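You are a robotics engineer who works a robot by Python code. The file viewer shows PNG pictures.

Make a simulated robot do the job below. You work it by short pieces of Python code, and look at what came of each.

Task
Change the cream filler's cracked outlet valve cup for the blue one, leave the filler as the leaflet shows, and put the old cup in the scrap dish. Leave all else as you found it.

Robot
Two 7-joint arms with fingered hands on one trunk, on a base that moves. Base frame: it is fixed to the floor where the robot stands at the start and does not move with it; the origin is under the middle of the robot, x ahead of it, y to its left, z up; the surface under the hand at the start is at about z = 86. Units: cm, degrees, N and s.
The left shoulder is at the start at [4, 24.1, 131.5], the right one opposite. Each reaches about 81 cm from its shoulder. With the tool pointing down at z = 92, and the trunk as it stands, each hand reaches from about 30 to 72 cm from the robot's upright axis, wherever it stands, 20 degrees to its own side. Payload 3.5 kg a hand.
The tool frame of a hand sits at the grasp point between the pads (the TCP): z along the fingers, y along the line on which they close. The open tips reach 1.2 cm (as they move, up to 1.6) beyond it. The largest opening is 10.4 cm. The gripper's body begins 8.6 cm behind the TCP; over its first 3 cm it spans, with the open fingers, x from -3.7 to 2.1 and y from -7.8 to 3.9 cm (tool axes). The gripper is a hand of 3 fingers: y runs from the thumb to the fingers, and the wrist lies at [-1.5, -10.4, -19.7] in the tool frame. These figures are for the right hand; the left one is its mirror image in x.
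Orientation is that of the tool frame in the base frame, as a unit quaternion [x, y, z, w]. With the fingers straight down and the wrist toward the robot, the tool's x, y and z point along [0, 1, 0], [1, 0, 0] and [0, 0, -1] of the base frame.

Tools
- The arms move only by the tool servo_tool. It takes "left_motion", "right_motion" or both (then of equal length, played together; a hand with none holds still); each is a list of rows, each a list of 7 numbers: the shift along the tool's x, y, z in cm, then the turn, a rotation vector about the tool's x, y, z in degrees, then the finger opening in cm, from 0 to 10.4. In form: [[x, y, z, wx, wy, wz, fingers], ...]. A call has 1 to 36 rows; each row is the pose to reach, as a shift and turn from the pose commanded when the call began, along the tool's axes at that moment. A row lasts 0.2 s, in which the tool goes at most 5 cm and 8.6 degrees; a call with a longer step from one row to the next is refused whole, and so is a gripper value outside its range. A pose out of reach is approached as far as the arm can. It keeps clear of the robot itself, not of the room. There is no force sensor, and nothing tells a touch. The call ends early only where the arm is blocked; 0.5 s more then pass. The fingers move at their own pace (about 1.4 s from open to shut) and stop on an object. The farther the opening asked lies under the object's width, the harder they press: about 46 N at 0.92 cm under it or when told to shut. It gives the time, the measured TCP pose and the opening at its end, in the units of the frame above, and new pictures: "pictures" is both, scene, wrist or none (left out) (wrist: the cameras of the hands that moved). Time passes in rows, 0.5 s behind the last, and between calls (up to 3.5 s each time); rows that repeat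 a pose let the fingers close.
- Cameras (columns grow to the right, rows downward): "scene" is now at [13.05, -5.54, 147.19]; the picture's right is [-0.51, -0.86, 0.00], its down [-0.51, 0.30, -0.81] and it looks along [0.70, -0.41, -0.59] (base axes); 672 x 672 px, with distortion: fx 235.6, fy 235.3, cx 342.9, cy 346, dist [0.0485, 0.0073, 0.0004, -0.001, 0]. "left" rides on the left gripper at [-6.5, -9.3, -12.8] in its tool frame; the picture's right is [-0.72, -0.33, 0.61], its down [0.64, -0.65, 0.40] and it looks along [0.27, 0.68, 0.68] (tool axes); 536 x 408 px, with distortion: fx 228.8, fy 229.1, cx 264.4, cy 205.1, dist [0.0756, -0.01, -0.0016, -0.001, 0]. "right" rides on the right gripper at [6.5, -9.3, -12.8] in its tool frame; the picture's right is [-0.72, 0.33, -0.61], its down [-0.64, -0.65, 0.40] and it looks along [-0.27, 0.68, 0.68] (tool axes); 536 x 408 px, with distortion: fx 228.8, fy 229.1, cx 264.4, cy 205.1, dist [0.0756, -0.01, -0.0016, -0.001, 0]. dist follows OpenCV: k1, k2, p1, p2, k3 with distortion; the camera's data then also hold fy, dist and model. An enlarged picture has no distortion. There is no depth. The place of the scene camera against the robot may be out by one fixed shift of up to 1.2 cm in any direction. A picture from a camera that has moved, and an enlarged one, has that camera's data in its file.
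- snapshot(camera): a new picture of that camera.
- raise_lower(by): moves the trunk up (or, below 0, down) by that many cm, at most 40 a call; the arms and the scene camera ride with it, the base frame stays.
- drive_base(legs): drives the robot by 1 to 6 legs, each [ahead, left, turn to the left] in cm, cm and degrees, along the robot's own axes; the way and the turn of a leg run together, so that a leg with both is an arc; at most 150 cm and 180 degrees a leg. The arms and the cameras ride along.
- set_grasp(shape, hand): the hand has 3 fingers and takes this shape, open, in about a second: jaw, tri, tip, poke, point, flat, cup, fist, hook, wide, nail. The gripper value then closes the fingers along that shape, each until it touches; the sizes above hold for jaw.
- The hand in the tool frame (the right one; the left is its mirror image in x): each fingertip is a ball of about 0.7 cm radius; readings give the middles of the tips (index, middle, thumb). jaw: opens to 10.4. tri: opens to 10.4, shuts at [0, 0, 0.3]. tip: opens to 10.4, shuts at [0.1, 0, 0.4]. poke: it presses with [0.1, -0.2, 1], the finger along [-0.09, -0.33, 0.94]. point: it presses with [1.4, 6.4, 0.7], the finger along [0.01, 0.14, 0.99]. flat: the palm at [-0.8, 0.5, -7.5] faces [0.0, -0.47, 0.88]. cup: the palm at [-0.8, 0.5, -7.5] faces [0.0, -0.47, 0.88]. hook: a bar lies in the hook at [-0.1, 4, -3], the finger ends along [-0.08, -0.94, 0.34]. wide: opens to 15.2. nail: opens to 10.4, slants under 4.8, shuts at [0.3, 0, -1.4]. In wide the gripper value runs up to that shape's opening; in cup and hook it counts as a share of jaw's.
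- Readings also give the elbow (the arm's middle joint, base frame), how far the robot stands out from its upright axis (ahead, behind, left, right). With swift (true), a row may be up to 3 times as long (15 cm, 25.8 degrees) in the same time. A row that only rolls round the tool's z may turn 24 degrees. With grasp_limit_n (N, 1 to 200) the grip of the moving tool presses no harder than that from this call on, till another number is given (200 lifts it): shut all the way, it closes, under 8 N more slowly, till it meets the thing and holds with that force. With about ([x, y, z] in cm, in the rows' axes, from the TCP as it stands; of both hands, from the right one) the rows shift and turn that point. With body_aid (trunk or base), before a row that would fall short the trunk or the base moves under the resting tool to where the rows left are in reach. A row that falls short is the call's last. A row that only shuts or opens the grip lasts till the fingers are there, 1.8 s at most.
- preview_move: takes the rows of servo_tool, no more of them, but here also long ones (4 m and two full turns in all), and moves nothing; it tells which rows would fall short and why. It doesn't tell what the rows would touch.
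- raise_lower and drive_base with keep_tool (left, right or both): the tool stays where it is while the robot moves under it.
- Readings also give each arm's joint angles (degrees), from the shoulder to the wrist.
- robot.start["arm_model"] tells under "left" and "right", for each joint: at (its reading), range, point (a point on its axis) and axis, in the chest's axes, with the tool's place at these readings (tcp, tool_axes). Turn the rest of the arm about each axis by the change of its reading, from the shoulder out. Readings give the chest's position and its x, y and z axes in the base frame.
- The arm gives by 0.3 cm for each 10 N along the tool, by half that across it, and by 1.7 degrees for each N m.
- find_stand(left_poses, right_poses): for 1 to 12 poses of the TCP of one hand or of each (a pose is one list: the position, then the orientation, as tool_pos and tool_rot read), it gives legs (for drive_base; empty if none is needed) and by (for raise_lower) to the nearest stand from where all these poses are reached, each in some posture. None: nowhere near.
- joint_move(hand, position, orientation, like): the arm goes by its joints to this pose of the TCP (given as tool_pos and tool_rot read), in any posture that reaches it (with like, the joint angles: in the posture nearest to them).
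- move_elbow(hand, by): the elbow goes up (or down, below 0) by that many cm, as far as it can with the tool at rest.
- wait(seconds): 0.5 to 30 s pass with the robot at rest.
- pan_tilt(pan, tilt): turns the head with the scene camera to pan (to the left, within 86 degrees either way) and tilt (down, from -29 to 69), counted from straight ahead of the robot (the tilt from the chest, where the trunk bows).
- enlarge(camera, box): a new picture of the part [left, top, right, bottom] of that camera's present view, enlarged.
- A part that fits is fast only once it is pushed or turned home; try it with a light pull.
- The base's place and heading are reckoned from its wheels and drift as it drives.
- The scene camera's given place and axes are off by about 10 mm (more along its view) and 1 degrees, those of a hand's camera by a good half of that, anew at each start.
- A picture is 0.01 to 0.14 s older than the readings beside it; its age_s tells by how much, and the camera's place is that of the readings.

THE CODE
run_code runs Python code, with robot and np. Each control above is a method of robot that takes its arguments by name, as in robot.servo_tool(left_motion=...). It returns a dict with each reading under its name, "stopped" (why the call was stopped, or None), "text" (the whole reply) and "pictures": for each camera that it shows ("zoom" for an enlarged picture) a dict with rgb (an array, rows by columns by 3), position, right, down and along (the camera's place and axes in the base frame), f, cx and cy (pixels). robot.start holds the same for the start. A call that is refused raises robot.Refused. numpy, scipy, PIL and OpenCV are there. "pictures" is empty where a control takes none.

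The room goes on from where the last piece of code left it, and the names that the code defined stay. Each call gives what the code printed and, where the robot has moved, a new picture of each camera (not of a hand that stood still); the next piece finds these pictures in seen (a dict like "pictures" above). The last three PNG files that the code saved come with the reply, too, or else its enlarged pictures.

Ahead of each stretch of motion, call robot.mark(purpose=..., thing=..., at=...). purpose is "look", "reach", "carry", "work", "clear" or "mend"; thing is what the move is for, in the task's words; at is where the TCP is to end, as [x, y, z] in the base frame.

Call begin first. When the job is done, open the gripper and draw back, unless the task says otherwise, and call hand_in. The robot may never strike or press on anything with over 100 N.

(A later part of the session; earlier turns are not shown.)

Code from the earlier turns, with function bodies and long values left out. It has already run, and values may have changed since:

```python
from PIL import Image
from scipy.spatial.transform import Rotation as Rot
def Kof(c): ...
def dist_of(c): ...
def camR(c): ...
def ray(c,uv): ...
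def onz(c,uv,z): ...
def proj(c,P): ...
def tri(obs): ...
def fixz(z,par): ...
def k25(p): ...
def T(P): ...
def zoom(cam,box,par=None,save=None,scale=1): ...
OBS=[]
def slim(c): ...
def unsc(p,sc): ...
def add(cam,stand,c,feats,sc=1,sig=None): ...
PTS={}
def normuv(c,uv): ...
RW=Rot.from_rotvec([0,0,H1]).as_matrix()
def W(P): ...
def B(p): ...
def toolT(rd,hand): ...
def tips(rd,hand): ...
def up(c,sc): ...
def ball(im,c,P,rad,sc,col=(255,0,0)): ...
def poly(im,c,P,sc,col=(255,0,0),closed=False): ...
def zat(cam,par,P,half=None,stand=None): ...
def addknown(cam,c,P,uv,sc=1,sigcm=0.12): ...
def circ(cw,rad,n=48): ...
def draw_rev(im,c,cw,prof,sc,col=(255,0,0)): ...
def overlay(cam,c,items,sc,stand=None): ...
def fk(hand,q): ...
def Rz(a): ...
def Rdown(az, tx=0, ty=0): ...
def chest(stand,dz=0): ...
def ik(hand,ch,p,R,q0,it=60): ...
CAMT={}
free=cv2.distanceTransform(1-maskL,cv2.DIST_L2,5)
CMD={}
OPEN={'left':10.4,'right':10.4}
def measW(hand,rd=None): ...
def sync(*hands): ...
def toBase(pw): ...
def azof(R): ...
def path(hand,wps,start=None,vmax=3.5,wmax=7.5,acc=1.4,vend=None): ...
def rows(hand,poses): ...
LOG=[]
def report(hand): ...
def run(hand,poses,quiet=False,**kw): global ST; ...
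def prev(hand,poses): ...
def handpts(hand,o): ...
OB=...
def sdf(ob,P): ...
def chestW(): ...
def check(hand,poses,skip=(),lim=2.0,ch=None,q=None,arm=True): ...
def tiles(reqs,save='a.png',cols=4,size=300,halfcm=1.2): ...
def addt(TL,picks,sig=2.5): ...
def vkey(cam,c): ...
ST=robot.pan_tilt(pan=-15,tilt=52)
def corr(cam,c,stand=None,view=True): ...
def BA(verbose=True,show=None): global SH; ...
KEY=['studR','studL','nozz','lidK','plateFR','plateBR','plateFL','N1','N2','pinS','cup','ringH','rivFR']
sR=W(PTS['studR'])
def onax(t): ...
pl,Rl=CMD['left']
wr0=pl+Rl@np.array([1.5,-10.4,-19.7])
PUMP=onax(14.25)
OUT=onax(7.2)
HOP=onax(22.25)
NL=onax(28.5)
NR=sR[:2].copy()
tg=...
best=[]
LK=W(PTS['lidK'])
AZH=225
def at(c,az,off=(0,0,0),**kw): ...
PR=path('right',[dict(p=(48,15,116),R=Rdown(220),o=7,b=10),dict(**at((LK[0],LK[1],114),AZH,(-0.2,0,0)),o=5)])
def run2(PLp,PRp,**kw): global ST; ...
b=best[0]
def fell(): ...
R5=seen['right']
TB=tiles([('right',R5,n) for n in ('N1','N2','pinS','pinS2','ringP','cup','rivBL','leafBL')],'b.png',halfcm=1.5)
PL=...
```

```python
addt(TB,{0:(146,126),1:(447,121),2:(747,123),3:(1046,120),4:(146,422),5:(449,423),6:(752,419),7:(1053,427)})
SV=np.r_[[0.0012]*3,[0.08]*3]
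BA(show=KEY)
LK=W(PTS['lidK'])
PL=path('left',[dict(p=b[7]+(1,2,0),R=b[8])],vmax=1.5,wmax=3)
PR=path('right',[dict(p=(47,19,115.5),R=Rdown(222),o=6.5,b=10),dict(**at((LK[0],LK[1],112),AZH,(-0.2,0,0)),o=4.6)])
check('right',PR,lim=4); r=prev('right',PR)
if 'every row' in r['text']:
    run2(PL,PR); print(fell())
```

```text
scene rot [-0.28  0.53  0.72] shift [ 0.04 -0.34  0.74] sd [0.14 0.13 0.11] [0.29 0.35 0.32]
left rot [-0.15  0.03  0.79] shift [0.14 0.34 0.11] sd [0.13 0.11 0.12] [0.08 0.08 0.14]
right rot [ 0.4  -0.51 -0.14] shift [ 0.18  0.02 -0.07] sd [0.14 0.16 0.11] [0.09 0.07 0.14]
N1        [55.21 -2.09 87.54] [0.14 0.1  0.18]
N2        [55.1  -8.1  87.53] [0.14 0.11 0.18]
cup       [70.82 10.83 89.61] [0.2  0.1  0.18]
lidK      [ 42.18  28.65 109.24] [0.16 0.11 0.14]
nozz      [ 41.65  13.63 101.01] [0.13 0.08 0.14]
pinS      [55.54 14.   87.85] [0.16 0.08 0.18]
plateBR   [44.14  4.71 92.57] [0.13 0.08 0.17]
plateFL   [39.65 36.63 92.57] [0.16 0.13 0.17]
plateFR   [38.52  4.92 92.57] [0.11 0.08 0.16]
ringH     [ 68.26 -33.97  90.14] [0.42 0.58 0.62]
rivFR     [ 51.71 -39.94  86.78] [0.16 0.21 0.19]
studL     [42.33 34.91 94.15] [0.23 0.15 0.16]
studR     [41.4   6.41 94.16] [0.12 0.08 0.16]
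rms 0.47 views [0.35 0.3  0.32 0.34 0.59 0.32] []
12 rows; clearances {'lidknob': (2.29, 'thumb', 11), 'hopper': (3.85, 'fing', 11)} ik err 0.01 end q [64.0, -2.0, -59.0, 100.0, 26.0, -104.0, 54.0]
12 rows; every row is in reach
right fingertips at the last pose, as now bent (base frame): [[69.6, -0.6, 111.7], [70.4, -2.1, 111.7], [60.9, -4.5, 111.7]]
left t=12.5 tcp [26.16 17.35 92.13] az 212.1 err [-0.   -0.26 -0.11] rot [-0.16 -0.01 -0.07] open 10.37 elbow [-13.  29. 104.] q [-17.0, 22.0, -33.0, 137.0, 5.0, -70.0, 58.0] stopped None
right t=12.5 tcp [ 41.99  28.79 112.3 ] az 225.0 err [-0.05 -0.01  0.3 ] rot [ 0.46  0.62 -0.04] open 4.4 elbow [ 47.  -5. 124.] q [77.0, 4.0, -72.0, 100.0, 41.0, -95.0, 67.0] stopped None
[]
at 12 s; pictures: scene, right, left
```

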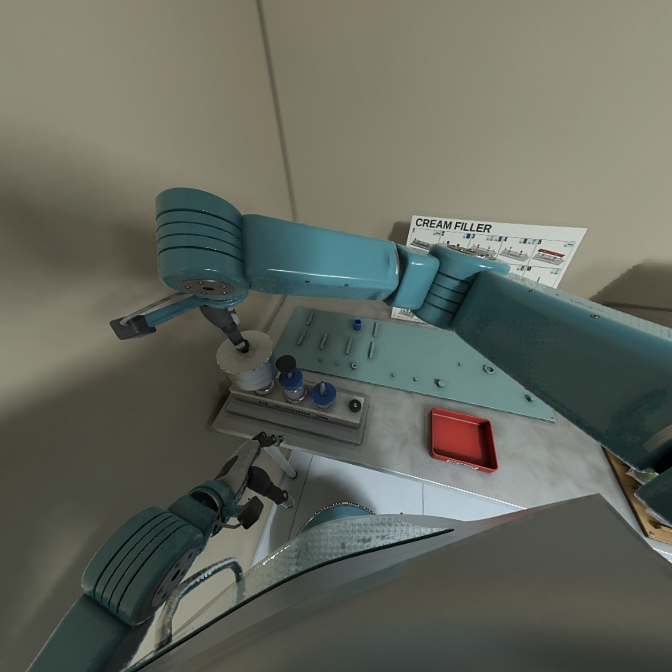

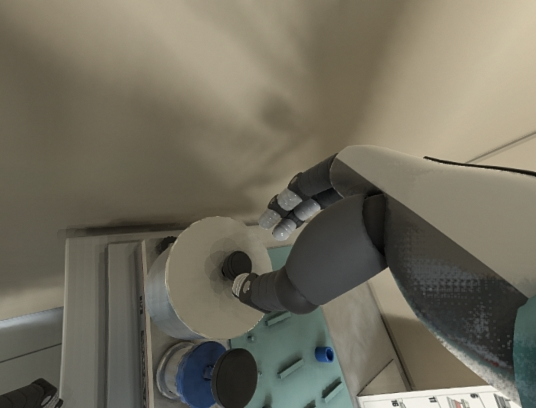

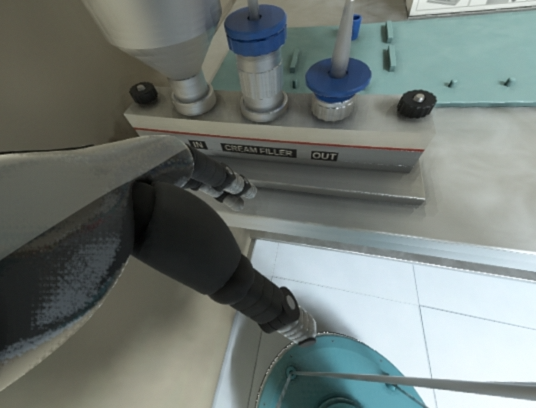

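```python
S6,L6,R6=seen['scene'],seen['left'],seen['right']
TA=tiles([('left',L6,n) for n in ('studR','studL','plateFR','plateFL','N1','N2')]+[('right',R6,n) for n in ('lidK','cup','pinS2','plateFL','studL')]+[('scene',S6,'studR')],'a.png',halfcm=1.5)
REF={}
REF['neck']=zat('left',L6,B((*HOP,94.5)),half=36); REF['nutL']=zat('left',L6,B((*NL,93.3)),half=26); REF['nutR']=zat('left',L6,B((*NR,93.3)),half=30); REF['mid']=zat('left',L6,B((*PUMP,93)),half=40)
Image.fromarray(np.vstack([np.hstack([REF['neck']['rgb'],REF['nutL']['rgb']]),np.hstack([REF['nutR']['rgb'],REF['mid']['rgb']])])).save('b.png')
def handview(par,P=None,half=60,sc=2,items=(),hand='right',cam='right'):
    P=toolT(ST,hand)[0] if P is None else B(P)
    zz=zat(cam,par,P,half=half); im=overlay(cam,zz,items,sc); cc=corr(cam,zz,view=False)
    for q in tips(ST,hand): ball(im,cc,q,0.7,sc,(0,255,0))
    return im,zz
im,zz=handview(R6,P=(LK[0],LK[1],110.5),items=[(LK[:2],[(1.25,109.0),(1.25,108.25)])]); Image.fromarray(im).save('c.png')
print(ST['right_fingertips'])
```

```text
[[0.55, 2.86, 0.39], [-1.11, 2.91, 0.37], [-0.01, -2.98, 0.23]]
at 12 s; pictures: a.png, b.png, c.png
```

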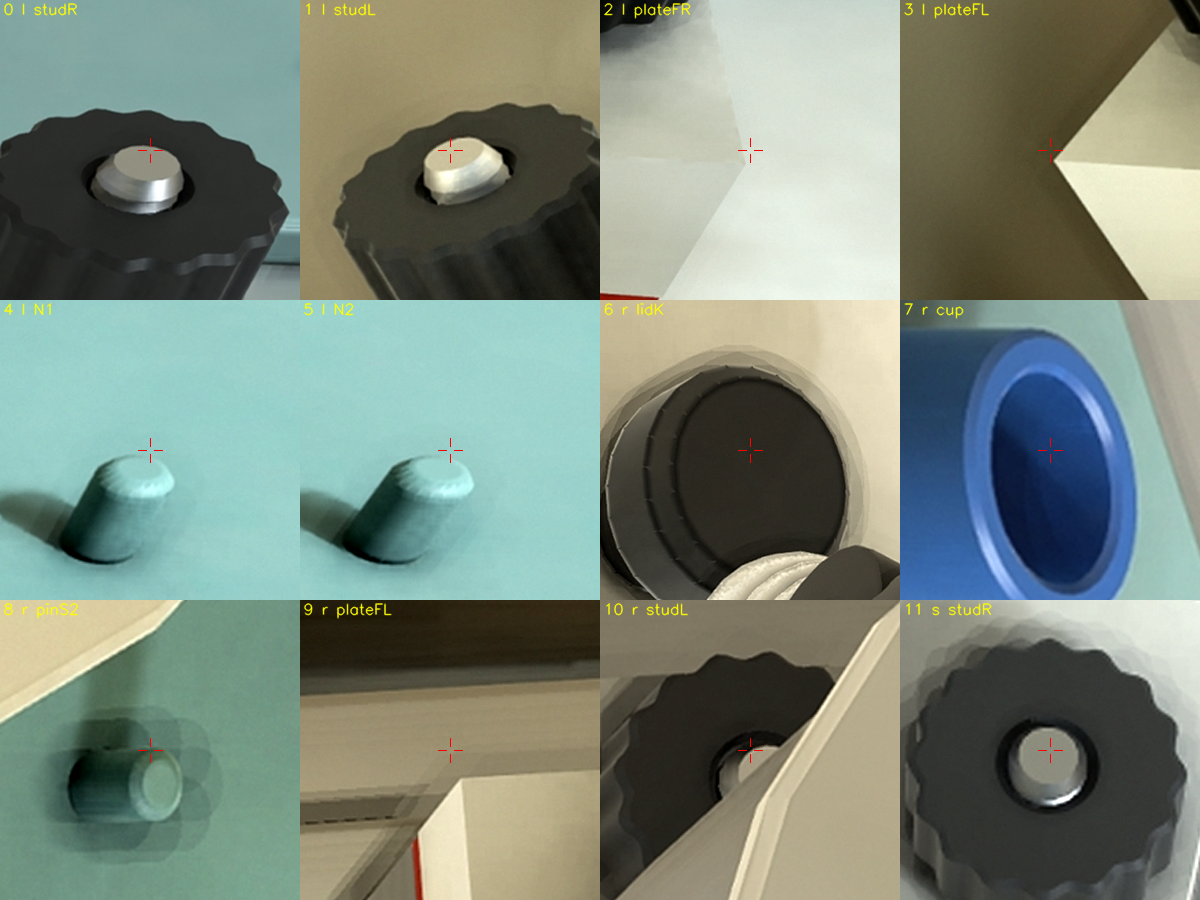

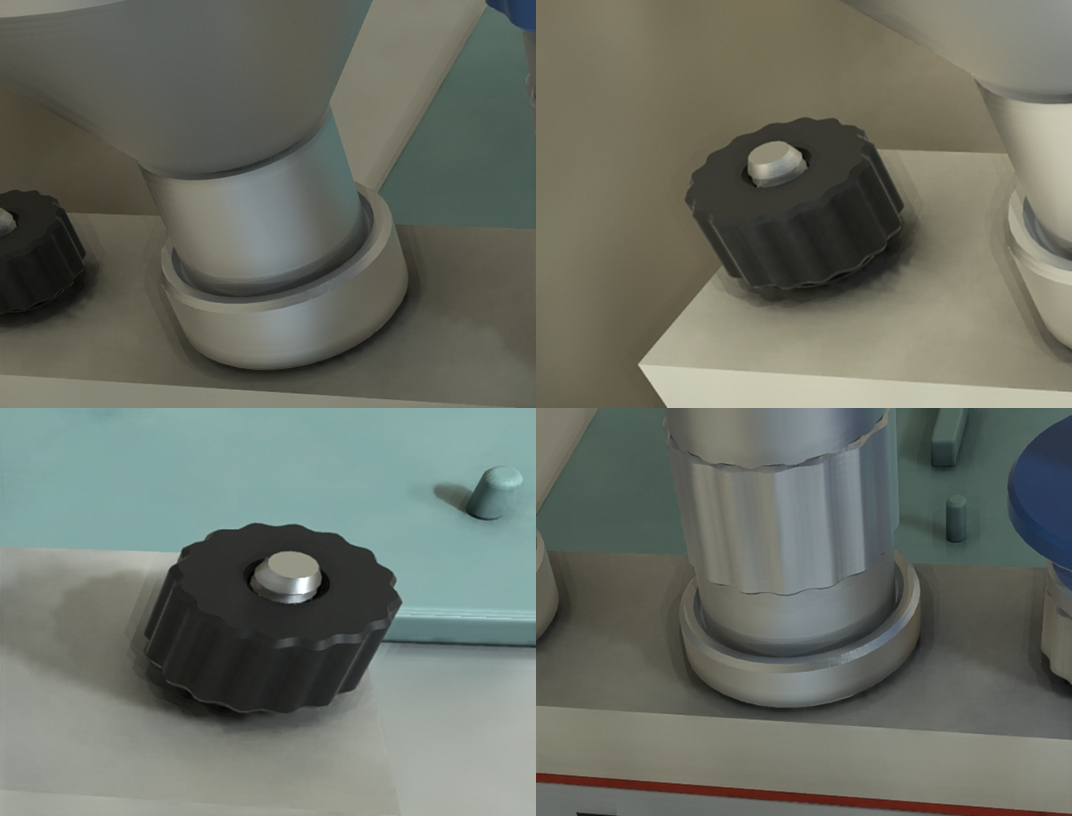

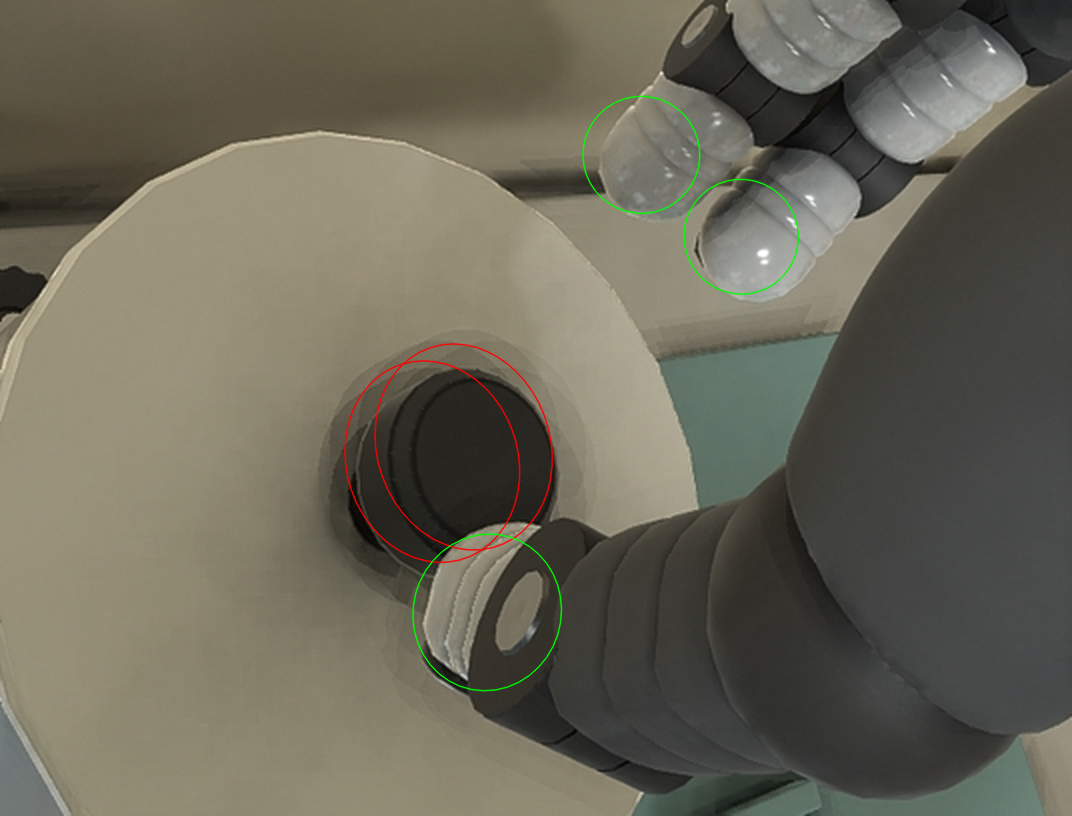

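```python
addt(TA,{0:(146,161),1:(453,154),2:(745,162),3:(1054,161),4:(137,470),5:(437,470),6:(762,476),7:(1055,481),8:(160,787),9:(463,778),11:(1049,757)})
SV=np.r_[[0.002]*3,[0.12]*3]
BA(show=KEY)
def trueW(hand,view,rd=None):
    """hand pose in the work frame, corrected by what its camera sees"""
    p,R=toolT(rd or ST,hand); a=corr(hand,view,view=False); b_=corr(hand,view)
    D=camR(b_)@camR(a).T
    return W(b_['position']+D@(p-a['position'])),RW.T@D@R
pt,Rt=trueW('right',R6); pm,Rm=measW('right'); print(pt,pt-pm,np.degrees(Rot.from_matrix(Rt@Rm.T).as_rotvec()), 'vs cmd',pt-CMD['right'][0])
LK=W(PTS['lidK']); print('knob in tool',(LK-pt)@Rt)
```

```text
scene rot [-0.33  0.6   0.69] shift [-0.07 -0.36  0.82] sd [0.15 0.14 0.12] [0.33 0.39 0.36]
left rot [-0.14  0.1   0.77] shift [0.15 0.3  0.06] sd [0.14 0.12 0.12] [0.08 0.08 0.15]
right rot [ 0.37 -0.48 -0.21] shift [ 0.13 -0.01 -0.13] sd [0.14 0.16 0.12] [0.09 0.07 0.15]
N1        [55.11 -2.12 87.66] [0.15 0.11 0.19]
N2        [55.   -8.12 87.66] [0.15 0.13 0.19]
cup       [70.65 10.74 89.72] [0.21 0.11 0.19]
lidK      [ 42.15  28.52 109.28] [0.15 0.09 0.14]
nozz      [ 41.61  13.55 101.08] [0.13 0.08 0.15]
pinS      [55.42 13.89 88.01] [0.17 0.09 0.19]
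plateBR   [44.09  4.66 92.67] [0.13 0.09 0.17]
plateFL   [39.62 36.46 92.66] [0.17 0.11 0.17]
plateFR   [38.49  4.86 92.67] [0.12 0.09 0.17]
ringH     [ 68.06 -33.87  90.34] [0.41 0.58 0.61]
rivFR     [ 51.61 -39.86  86.93] [0.16 0.22 0.2 ]
studL     [42.35 34.75 94.27] [0.2  0.11 0.17]
studR     [41.35  6.36 94.27] [0.12 0.09 0.17]
rms 0.45 views [0.36 0.3  0.26 0.3  0.49 0.28] [('left', 1, 'cup', [-0.1, 3.2])]
[ 41.95  28.92 112.32] [-0.04  0.13  0.02] [ 0.06 -0.02  0.04] vs cmd [-0.09  0.13  0.32]
knob in tool [-0.46 -0.14  3.04]
at 12 s; pictures: none, as the robot has not moved
```

```python
def go(hand,wps,pre=True,chk=None,**kw):
    pk={k:kw.pop(k) for k in ('vmax','wmax','acc','vend') if k in kw}
    P=path(hand,wps,**pk)
    if chk is not None: check(hand,P,skip=chk)
    if pre:
        r=robot.preview_move(**{hand+'_motion':rows(hand,P[::-1][::max(1,int(np.ceil(len(P)/36)))][::-1])})
        if 'every row' not in r['text']: print(r['text']); raise RuntimeError('short')
    ok=run(hand,P,**kw)
    if not ok or fell(): raise RuntimeError('stopped '+str(ST['stopped'])+str(fell()))
def grip(hand,o,**kw):
    p,R=CMD[hand]; run(hand,[(p,R,o)],**kw); print('tips',ST[hand+'_fingertips'])
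dlt=pt-CMD['right'][0]
g=at((LK[0],LK[1],LK[2]-0.6),AZH,(-0.15,0,0.35)); LIDG=g['p']-dlt
go('right',[dict(p=LIDG,R=g['R'],o=4.2)],vmax=1.2)
grip('right',0,grasp_limit_n=20)
robot.mark(purpose='carry',thing='hopper lid',at=toBase((68,-13,89)))
go('right',[dict(p=LIDG+[0,0,2.5])],vmax=0.8)
```

```text
>> ["right joints allow a turn about the tool's z of: [80.0, -130.0]"]
right t=13.9 tcp [ 41.84  28.23 108.89] az 225.0 err [-0.29 -0.27  0.18] rot [ 0.46  0.62 -0.04] open 4.2 elbow [ 46.  -5. 122.] q [74.0, 5.0, -75.0, 101.0, 37.0, -92.0, 68.0] stopped None
>> ["right joints allow a turn about the tool's z of: [80.0, -130.0]"]
right t=15.7 tcp [ 41.83  28.25 108.92] az 225.0 err [-0.3  -0.25  0.21] rot [ 0.46  0.62 -0.04] open 1.4 elbow [ 46.  -5. 122.] q [74.0, 5.0, -75.0, 101.0, 37.0, -92.0, 68.0] stopped None
tips [[0.64, 1.57, 0.42], [-1.22, 1.19, 0.24], [0.02, -1.67, 0.34]]
>> ["right joints allow a turn about the tool's z of: [80.0, -130.0]"]
right t=16.9 tcp [ 42.    28.46 111.36] az 225.0 err [-0.13 -0.04  0.15] rot [ 0.46  0.62 -0.04] open 1.39 elbow [ 47.  -5. 123.] q [76.0, 5.0, -74.0, 101.0, 40.0, -94.0, 68.0] stopped None
at 17 s; pictures: scene, right
```

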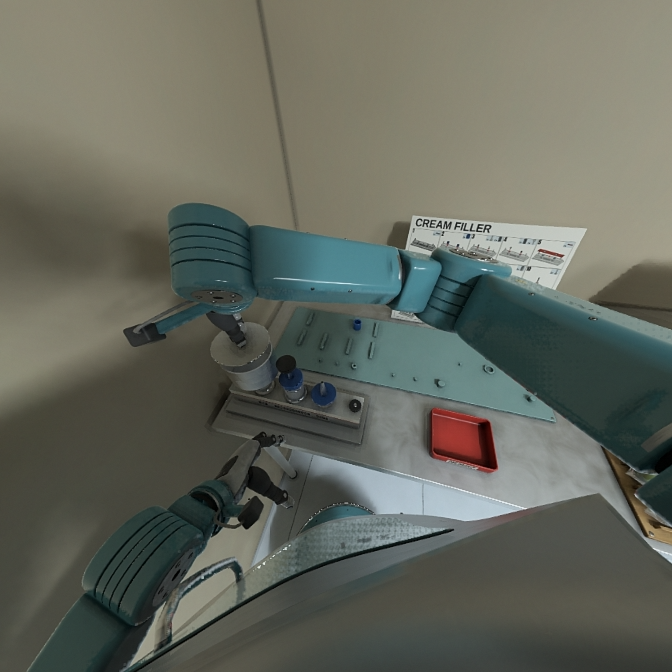

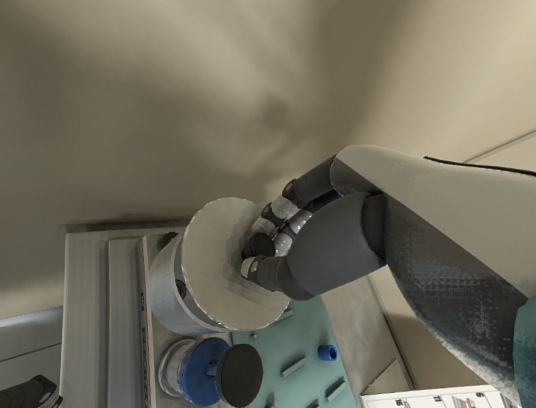

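```python
R7,S7=seen['right'],seen['scene']
im,zz=handview(R7,half=45); Image.fromarray(im).save('a.png')
zz=zat('scene',S7,B((*HOP,107)),half=50); Image.fromarray(up(zz,1.5)).save('b.png')
zz=zoom('right',[130,180,310,350],R7,'c.png',2)
```

```text
at 17 s; pictures: a.png, b.png, c.png
```

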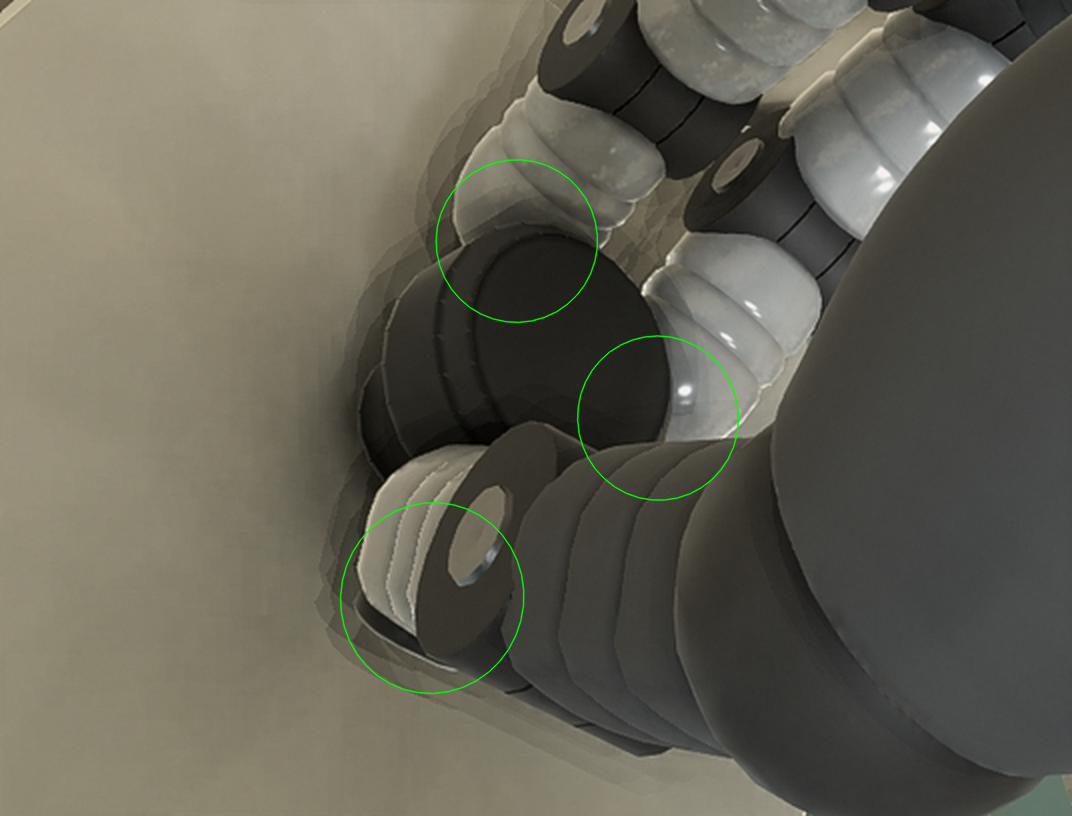

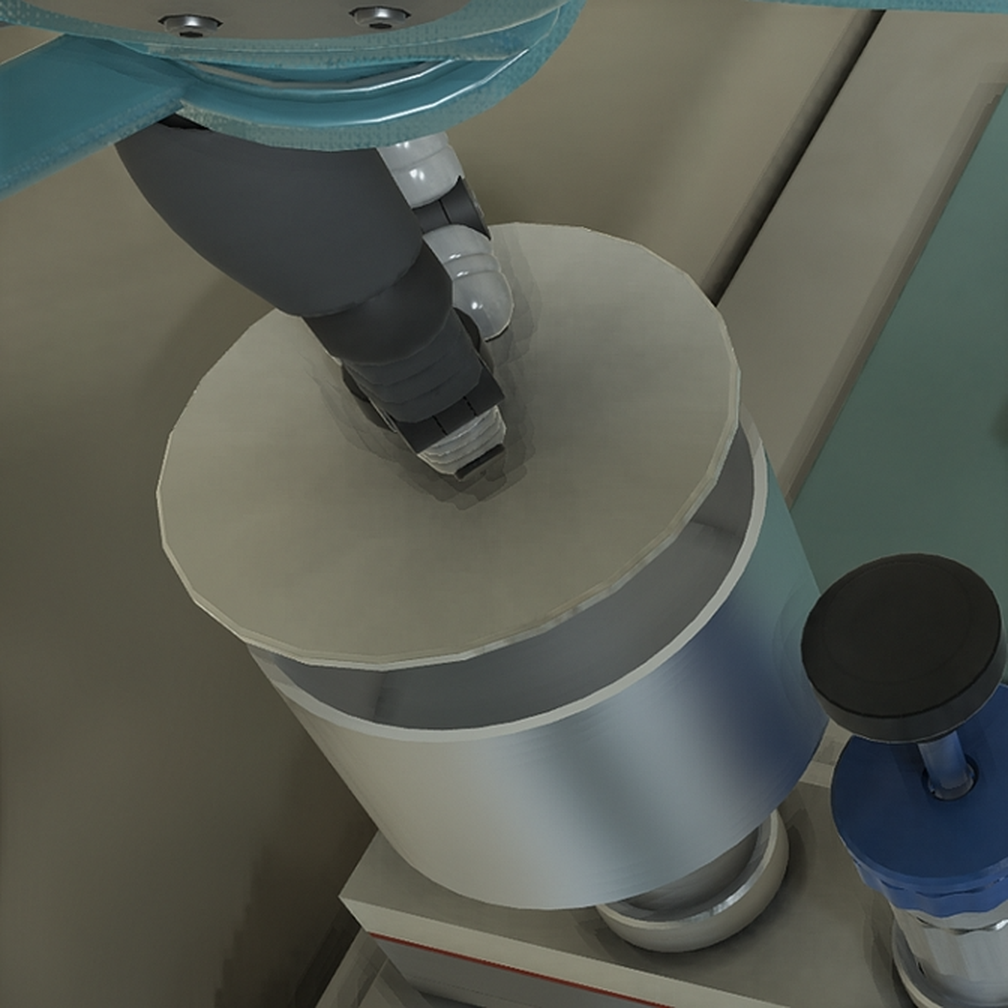

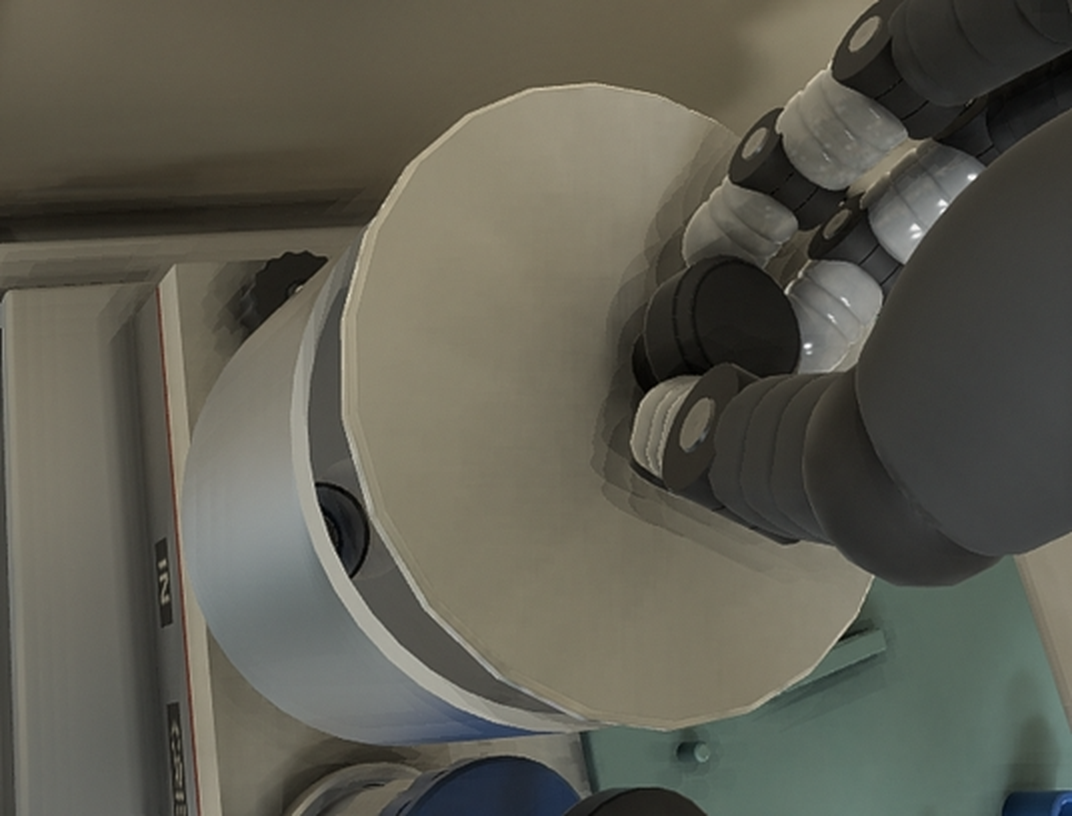

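```python
def sync_rot(hand): CMD[hand]=(CMD[hand][0],measW(hand)[1])
sync_rot('right')
OB.pop('lidknob'); OB['hopper']=('c',*HOP,5.05,99,106.8)
LIDP=np.array([66.5,-11.5,0]); LIDP[2]=90.6
robot.mark(purpose='carry',thing='hopper lid',at=toBase((LIDP[0],LIDP[1],89.4)))
go('right',[dict(p=(50,18,113),b=8),dict(p=(LIDP[0],LIDP[1],98),R=Rdown(AZH),b=6),dict(p=LIDP,v=2)],chk=('hopper',))
L8=robot.snapshot(camera='left')['pictures']['left']
zz=zat('left',L8,B((LIDP[0],LIDP[1],88)),half=36); Image.fromarray(up(zz,2)).save('a.png')
```

```text
20 rows; clearances {} ik err 0.01 end q [46.0, 68.0, -69.0, 92.0, 64.0, -30.0, 13.0]
>> ["right joints allow a turn about the tool's z of: [180.0, 0.0]"]
right t=21.3 tcp [ 66.56 -11.61  91.09] az 225.1 err [ 0.06 -0.11  0.49] rot [-0.13 -0.09  0.12] open 1.33 elbow [ 42. -38. 122.] q [46.0, 69.0, -69.0, 92.0, 64.0, -31.0, 13.0] stopped None
at 21 s; pictures: scene, right, a.png
```

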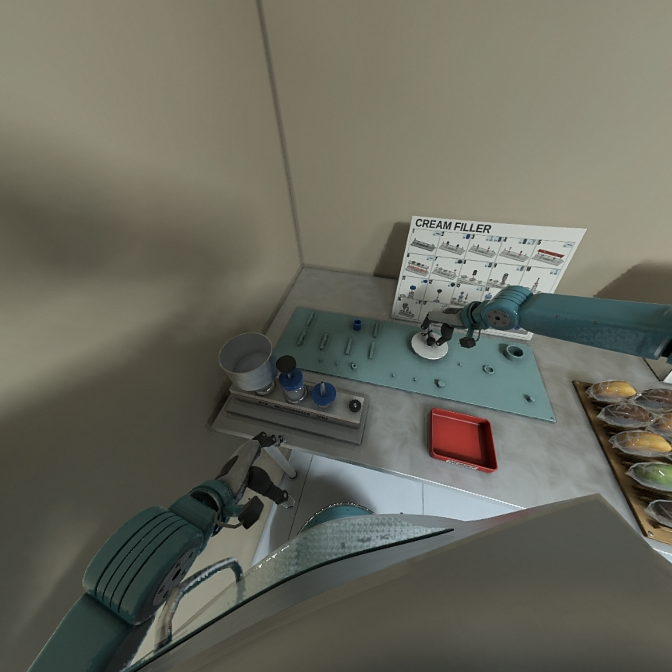

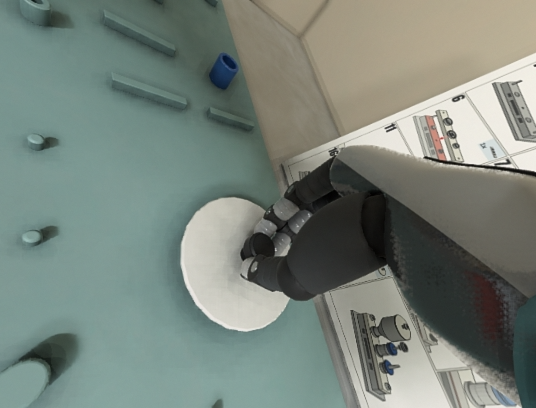

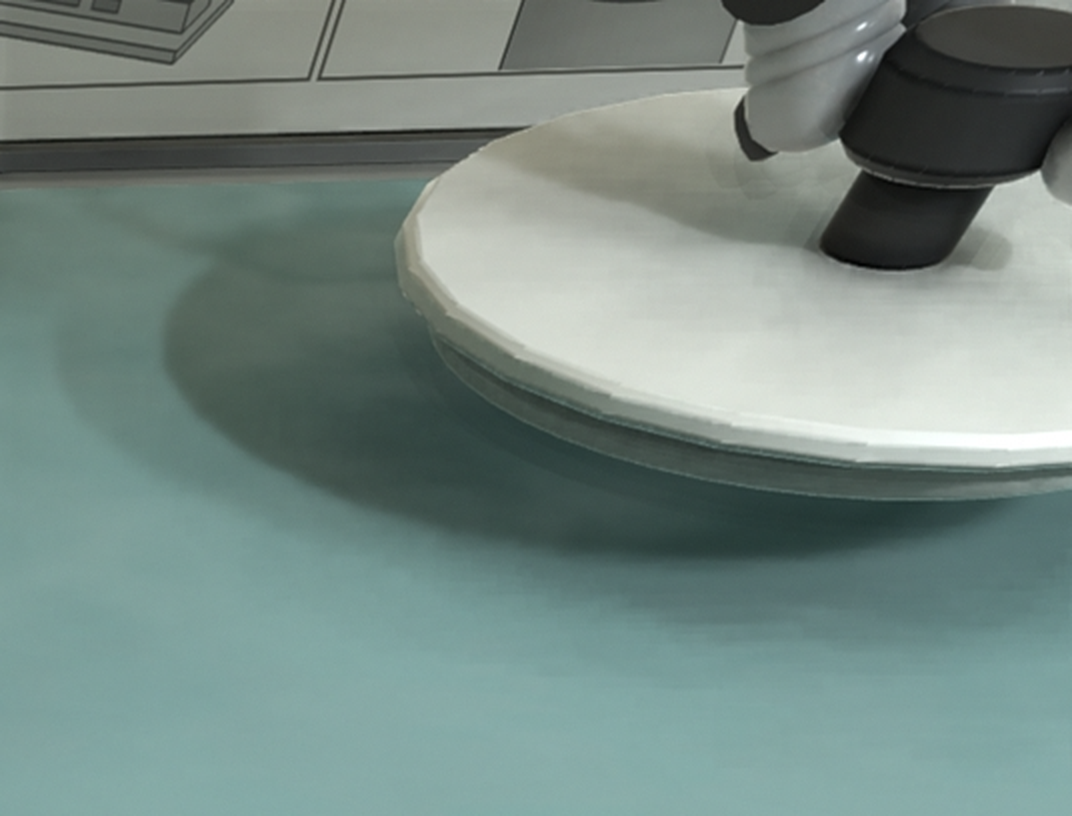

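```python
R8,S8=seen['right'],seen['scene']
TA=tiles([('right',R8,n) for n in ('N1','N2','pegB','cup','ringP','leafBL')]+[('scene',S8,n) for n in ('studR','N2')],'a.png',halfcm=1.5)
pm,Rm=measW('right'); lc=pm+Rm@np.array([-0.15,0.1,0])
im1=overlay('left',zz,[(lc[:2],[(5.3,pm[2]-1.8),(5.3,pm[2]-2.1),(4.65,pm[2]-2.7),(1.0,pm[2]+0.35)])],1.5)
Image.fromarray(im1).save('b.png')
RH_=W(PTS['ringH'])
z1=zat('scene',S8,PTS['ringH'],half=22); z2=zat('scene',S8,B((*HOP,104)),half=40)
Image.fromarray(np.hstack([overlay('scene',z1,[(RH_[:2],[(2.3,RH_[2]),(1.9,RH_[2]),(2.3,86.85)])],1),overlay('scene',z2,[(HOP,[(5.0,106.8),(4.75,106.8)])],1)])).save('c.png')
```

```text
at 21 s; pictures: a.png, b.png, c.png
```

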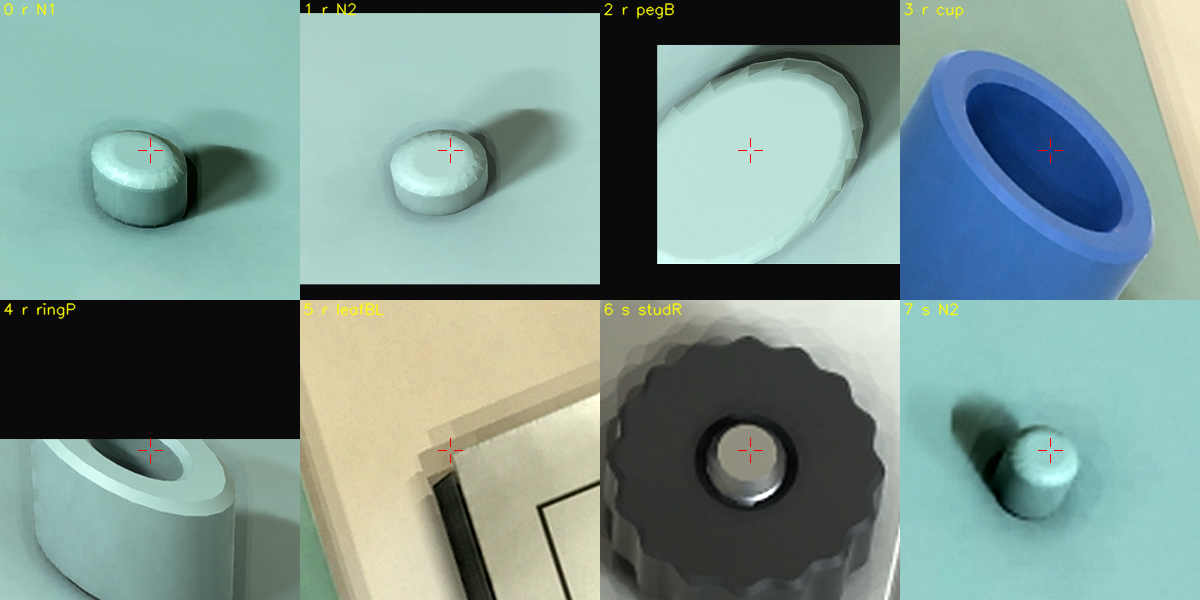

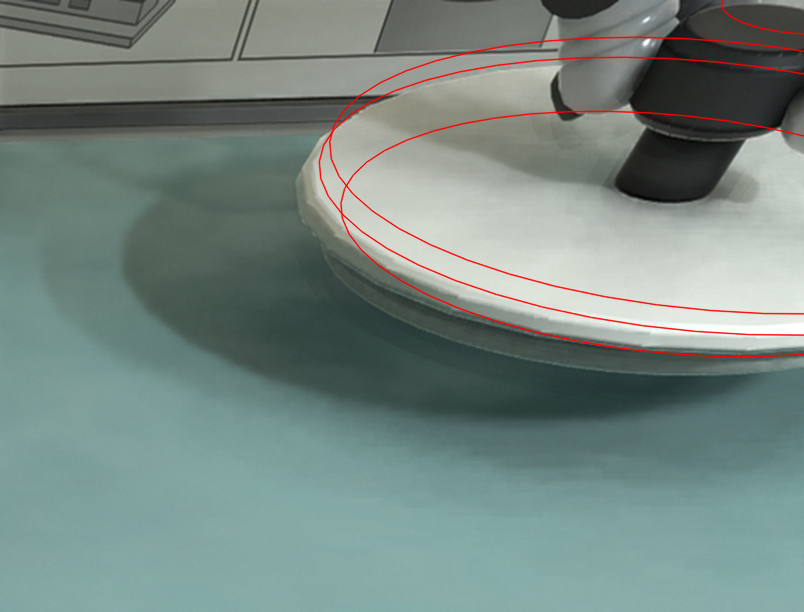

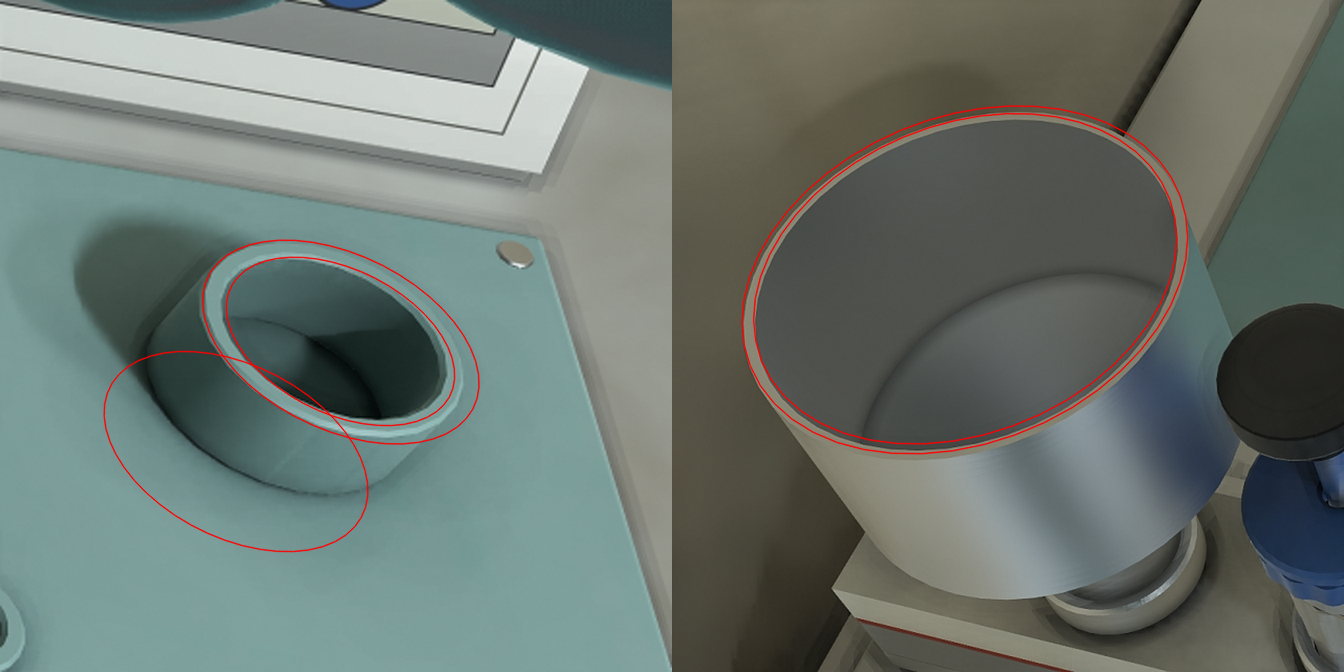

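```python
addt(TA,{0:(138,152),1:(440,158),3:(1044,153),5:(454,449),6:(747,452),7:(1046,450)})
for hgt in (1.8,2.0,2.2):
    c_=corr('scene',z1); top=W(onz(c_,(335,337),86.85+hgt)); print(hgt,top,proj(c_,circ([top[0],top[1],86.85],2.25,200))[:,1].max(),proj(c_,circ([top[0],top[1],86.85],2.25,200))[:,0].min(),np.ptp(proj(c_,circ(top,2.25,200))[:,0]),np.ptp(proj(c_,circ(top,1.85,200))[:,0]))
OBS[:]=[o for o in OBS if o['n']!='ringH']
BA(show=KEY)
pt,Rt=trueW('right',R8); print(pt-pm)
go('right',[dict(p=LIDP+[0,0,-1.35])],vmax=0.5)
L9=robot.snapshot(camera='left')['pictures']['left']
zz=zat('left',L9,B((LIDP[0],LIDP[1],88)),half=36); Image.fromarray(up(zz,2)).save('a.png')
```

```text
1.8 [ 69.64 -35.02  88.65] 490.58584594967556 154.67023771948197 262.0852643172925 215.47675691229324
2.0 [ 69.46 -34.87  88.85] 497.1408598838543 148.54654399699666 263.03907814703007 216.26087360705742
2.2 [ 69.27 -34.73  89.05] 503.7132069369179 142.4070967356065 263.99986027577097 217.0507181785697
scene rot [-0.31  0.62  0.72] shift [-0.04 -0.33  0.82] sd [0.14 0.13 0.12] [0.33 0.38 0.35]
left rot [-0.09  0.11  0.78] shift [0.14 0.31 0.07] sd [0.14 0.11 0.11] [0.08 0.08 0.14]
right rot [ 0.37 -0.47 -0.15] shift [ 0.13 -0.   -0.12] sd [0.12 0.15 0.11] [0.08 0.07 0.14]
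N1        [55.09 -2.13 87.68] [0.13 0.09 0.15]
N2        [54.98 -8.12 87.67] [0.13 0.1  0.15]
cup       [70.65 10.73 89.73] [0.17 0.1  0.16]
lidK      [ 42.15  28.51 109.29] [0.14 0.08 0.13]
nozz      [ 41.61  13.55 101.08] [0.12 0.08 0.14]
pinS      [55.42 13.88 88.02] [0.14 0.08 0.16]
plateBR   [44.09  4.65 92.67] [0.12 0.08 0.15]
plateFL   [39.64 36.45 92.66] [0.15 0.1  0.15]
plateFR   [38.49  4.86 92.67] [0.11 0.08 0.14]
rivFR     [ 51.57 -39.84  86.97] [0.15 0.17 0.17]
studL     [42.36 34.75 94.28] [0.18 0.1  0.14]
studR     [41.35  6.36 94.28] [0.11 0.08 0.14]
rms 0.46 views [0.35 0.31 0.3  0.26 0.49 0.3 ] [('left', 1, 'cup', [0.1, 3.3])]
[ 0.05  0.06 -0.04]
>> ["right joints allow a turn about the tool's z of: [180.0, 0.0]"]
right t=22.4 tcp [ 66.61 -11.7   89.77] az 225.1 err [ 0.11 -0.2   0.52] rot [-0.15 -0.21  0.12] open 1.33 elbow [ 43. -38. 122.] q [44.0, 68.0, -69.0, 90.0, 63.0, -29.0, 12.0] stopped None
at 22 s; pictures: scene, right, a.png
```

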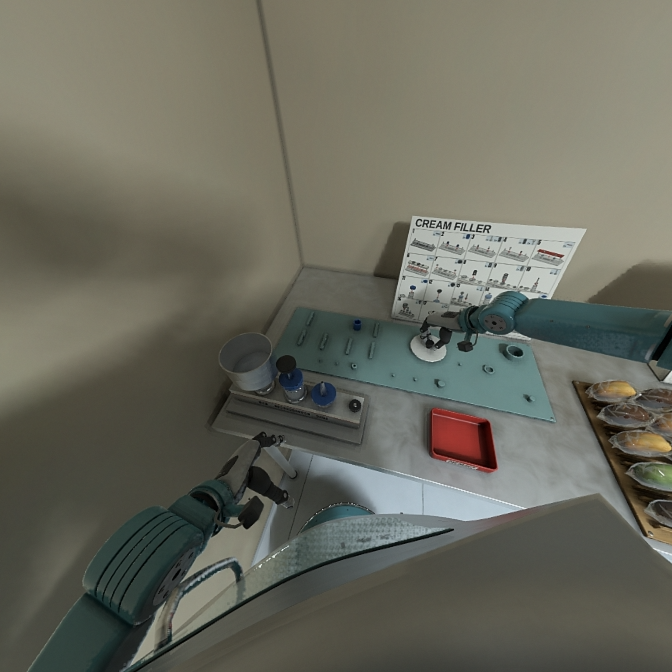

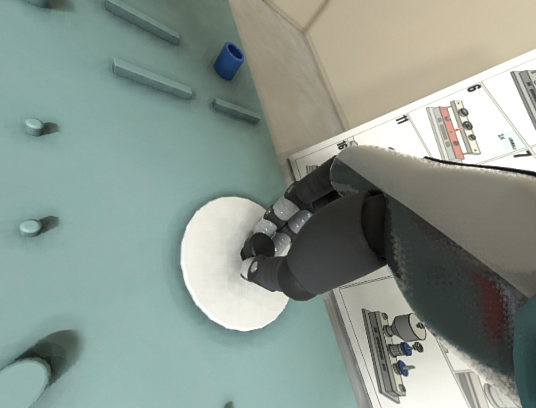

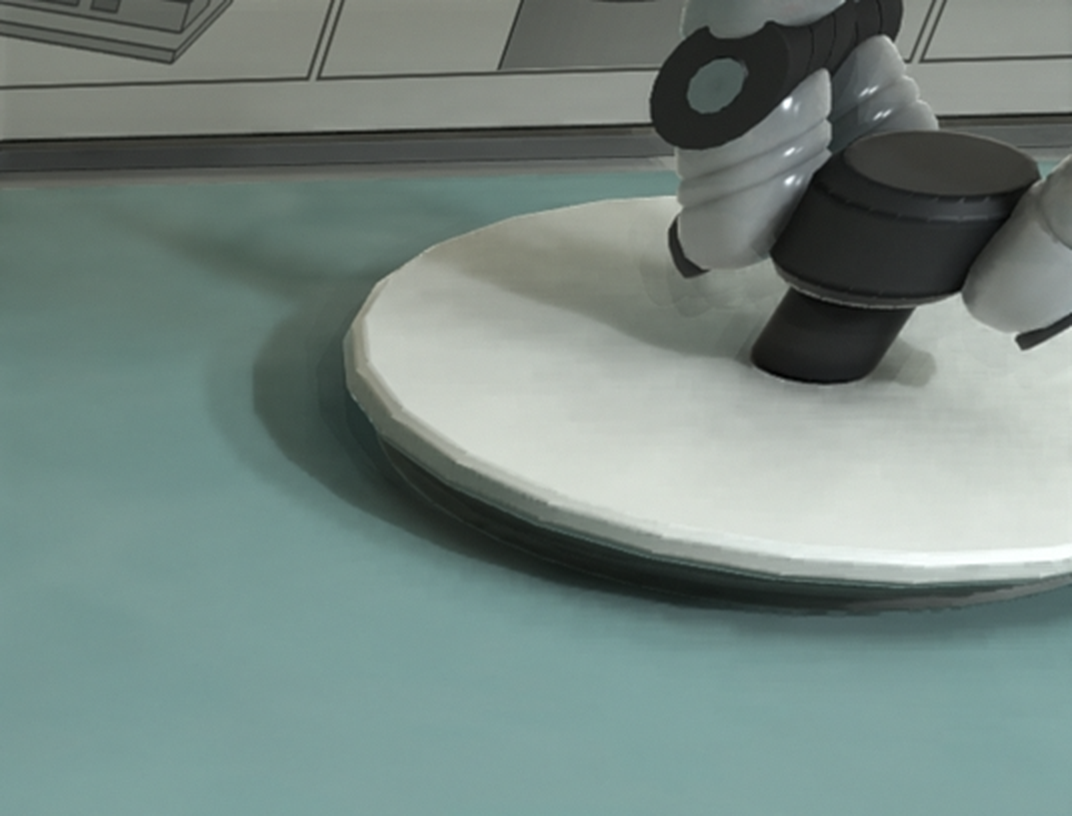

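```python
LIDREG=dict(cmd=CMD['right'],meas=measW('right'))
RING=np.array([69.55,-34.95,88.8])
OB['lid']=('c',LIDP[0],LIDP[1],5.3,86,87.9); OB['lidknob']=('c',LIDP[0],LIDP[1],1.3,86,90.1); OB['ringH']=('c',*RING[:2],2.3,86,88.9)
OB['mat']=('b',50.7,77,-41,33.3,86,86.9)
robot.mark(purpose='clear',thing='hopper lid',at=toBase(LIDP+[0,0,4]))
grip('right',4.0)
sync('right')
HOP=np.array([42.15,28.52]); 
def pinch_pose(c,z,az=AZH): return at((c[0],c[1],z),az,(-0.1,4.87,0))
g=pinch_pose(HOP,109.5)
robot.mark(purpose='reach',thing='hopper',at=toBase(pinch_pose(HOP,104.6)['p']))
p0=CMD['right'][0]
go('right',[dict(p=p0+[0,0,7],b=5),dict(p=(48,12,112.5),b=8),dict(p=g['p']+[0,0,2.5],R=g['R'],b=2),dict(p=g['p'],o=3.6)],chk=('lid','lidknob'))
R10=robot.snapshot(camera='right')['pictures']['right']
im,zz=handview(R10,P=(HOP[0]-1.5,HOP[1]-1.5,106),half=95,items=[(HOP,[(5.0,106.75),(4.75,106.75),(2.3,92.67),(2.3,93.8)])]); Image.fromarray(im).save('a.png')
```

```text
>> ["right joints allow a turn about the tool's z of: [180.0, 0.0]"]
right t=23.7 tcp [ 66.6  -11.67  89.73] az 225.1 err [ 0.1  -0.17  0.48] rot [-0.13 -0.09  0.12] open 3.76 elbow [ 43. -38. 122.] q [44.0, 68.0, -69.0, 90.0, 63.0, -29.0, 12.0] stopped None
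tips [[0.6, 2.77, 0.44], [-1.11, 2.71, 0.41], [0.03, -2.82, 0.36]]
20 rows; clearances {'hopper': (1.65, 'fing', 19)} ik err 0.01 end q [72.0, 7.0, -76.0, 111.0, 37.0, -100.0, 74.0]
>> ["right joints allow a turn about the tool's z of: [100.0, -180.0]"]
right t=28.1 tcp [ 38.48  25.27 109.32] az 225.1 err [-0.15  0.13 -0.18] rot [-0.15 -0.21  0.12] open 3.55 elbow [ 47.  -6. 124.] q [78.0, 8.0, -81.0, 112.0, 41.0, -96.0, 78.0] stopped None
at 28 s; pictures: scene, right, a.png
```

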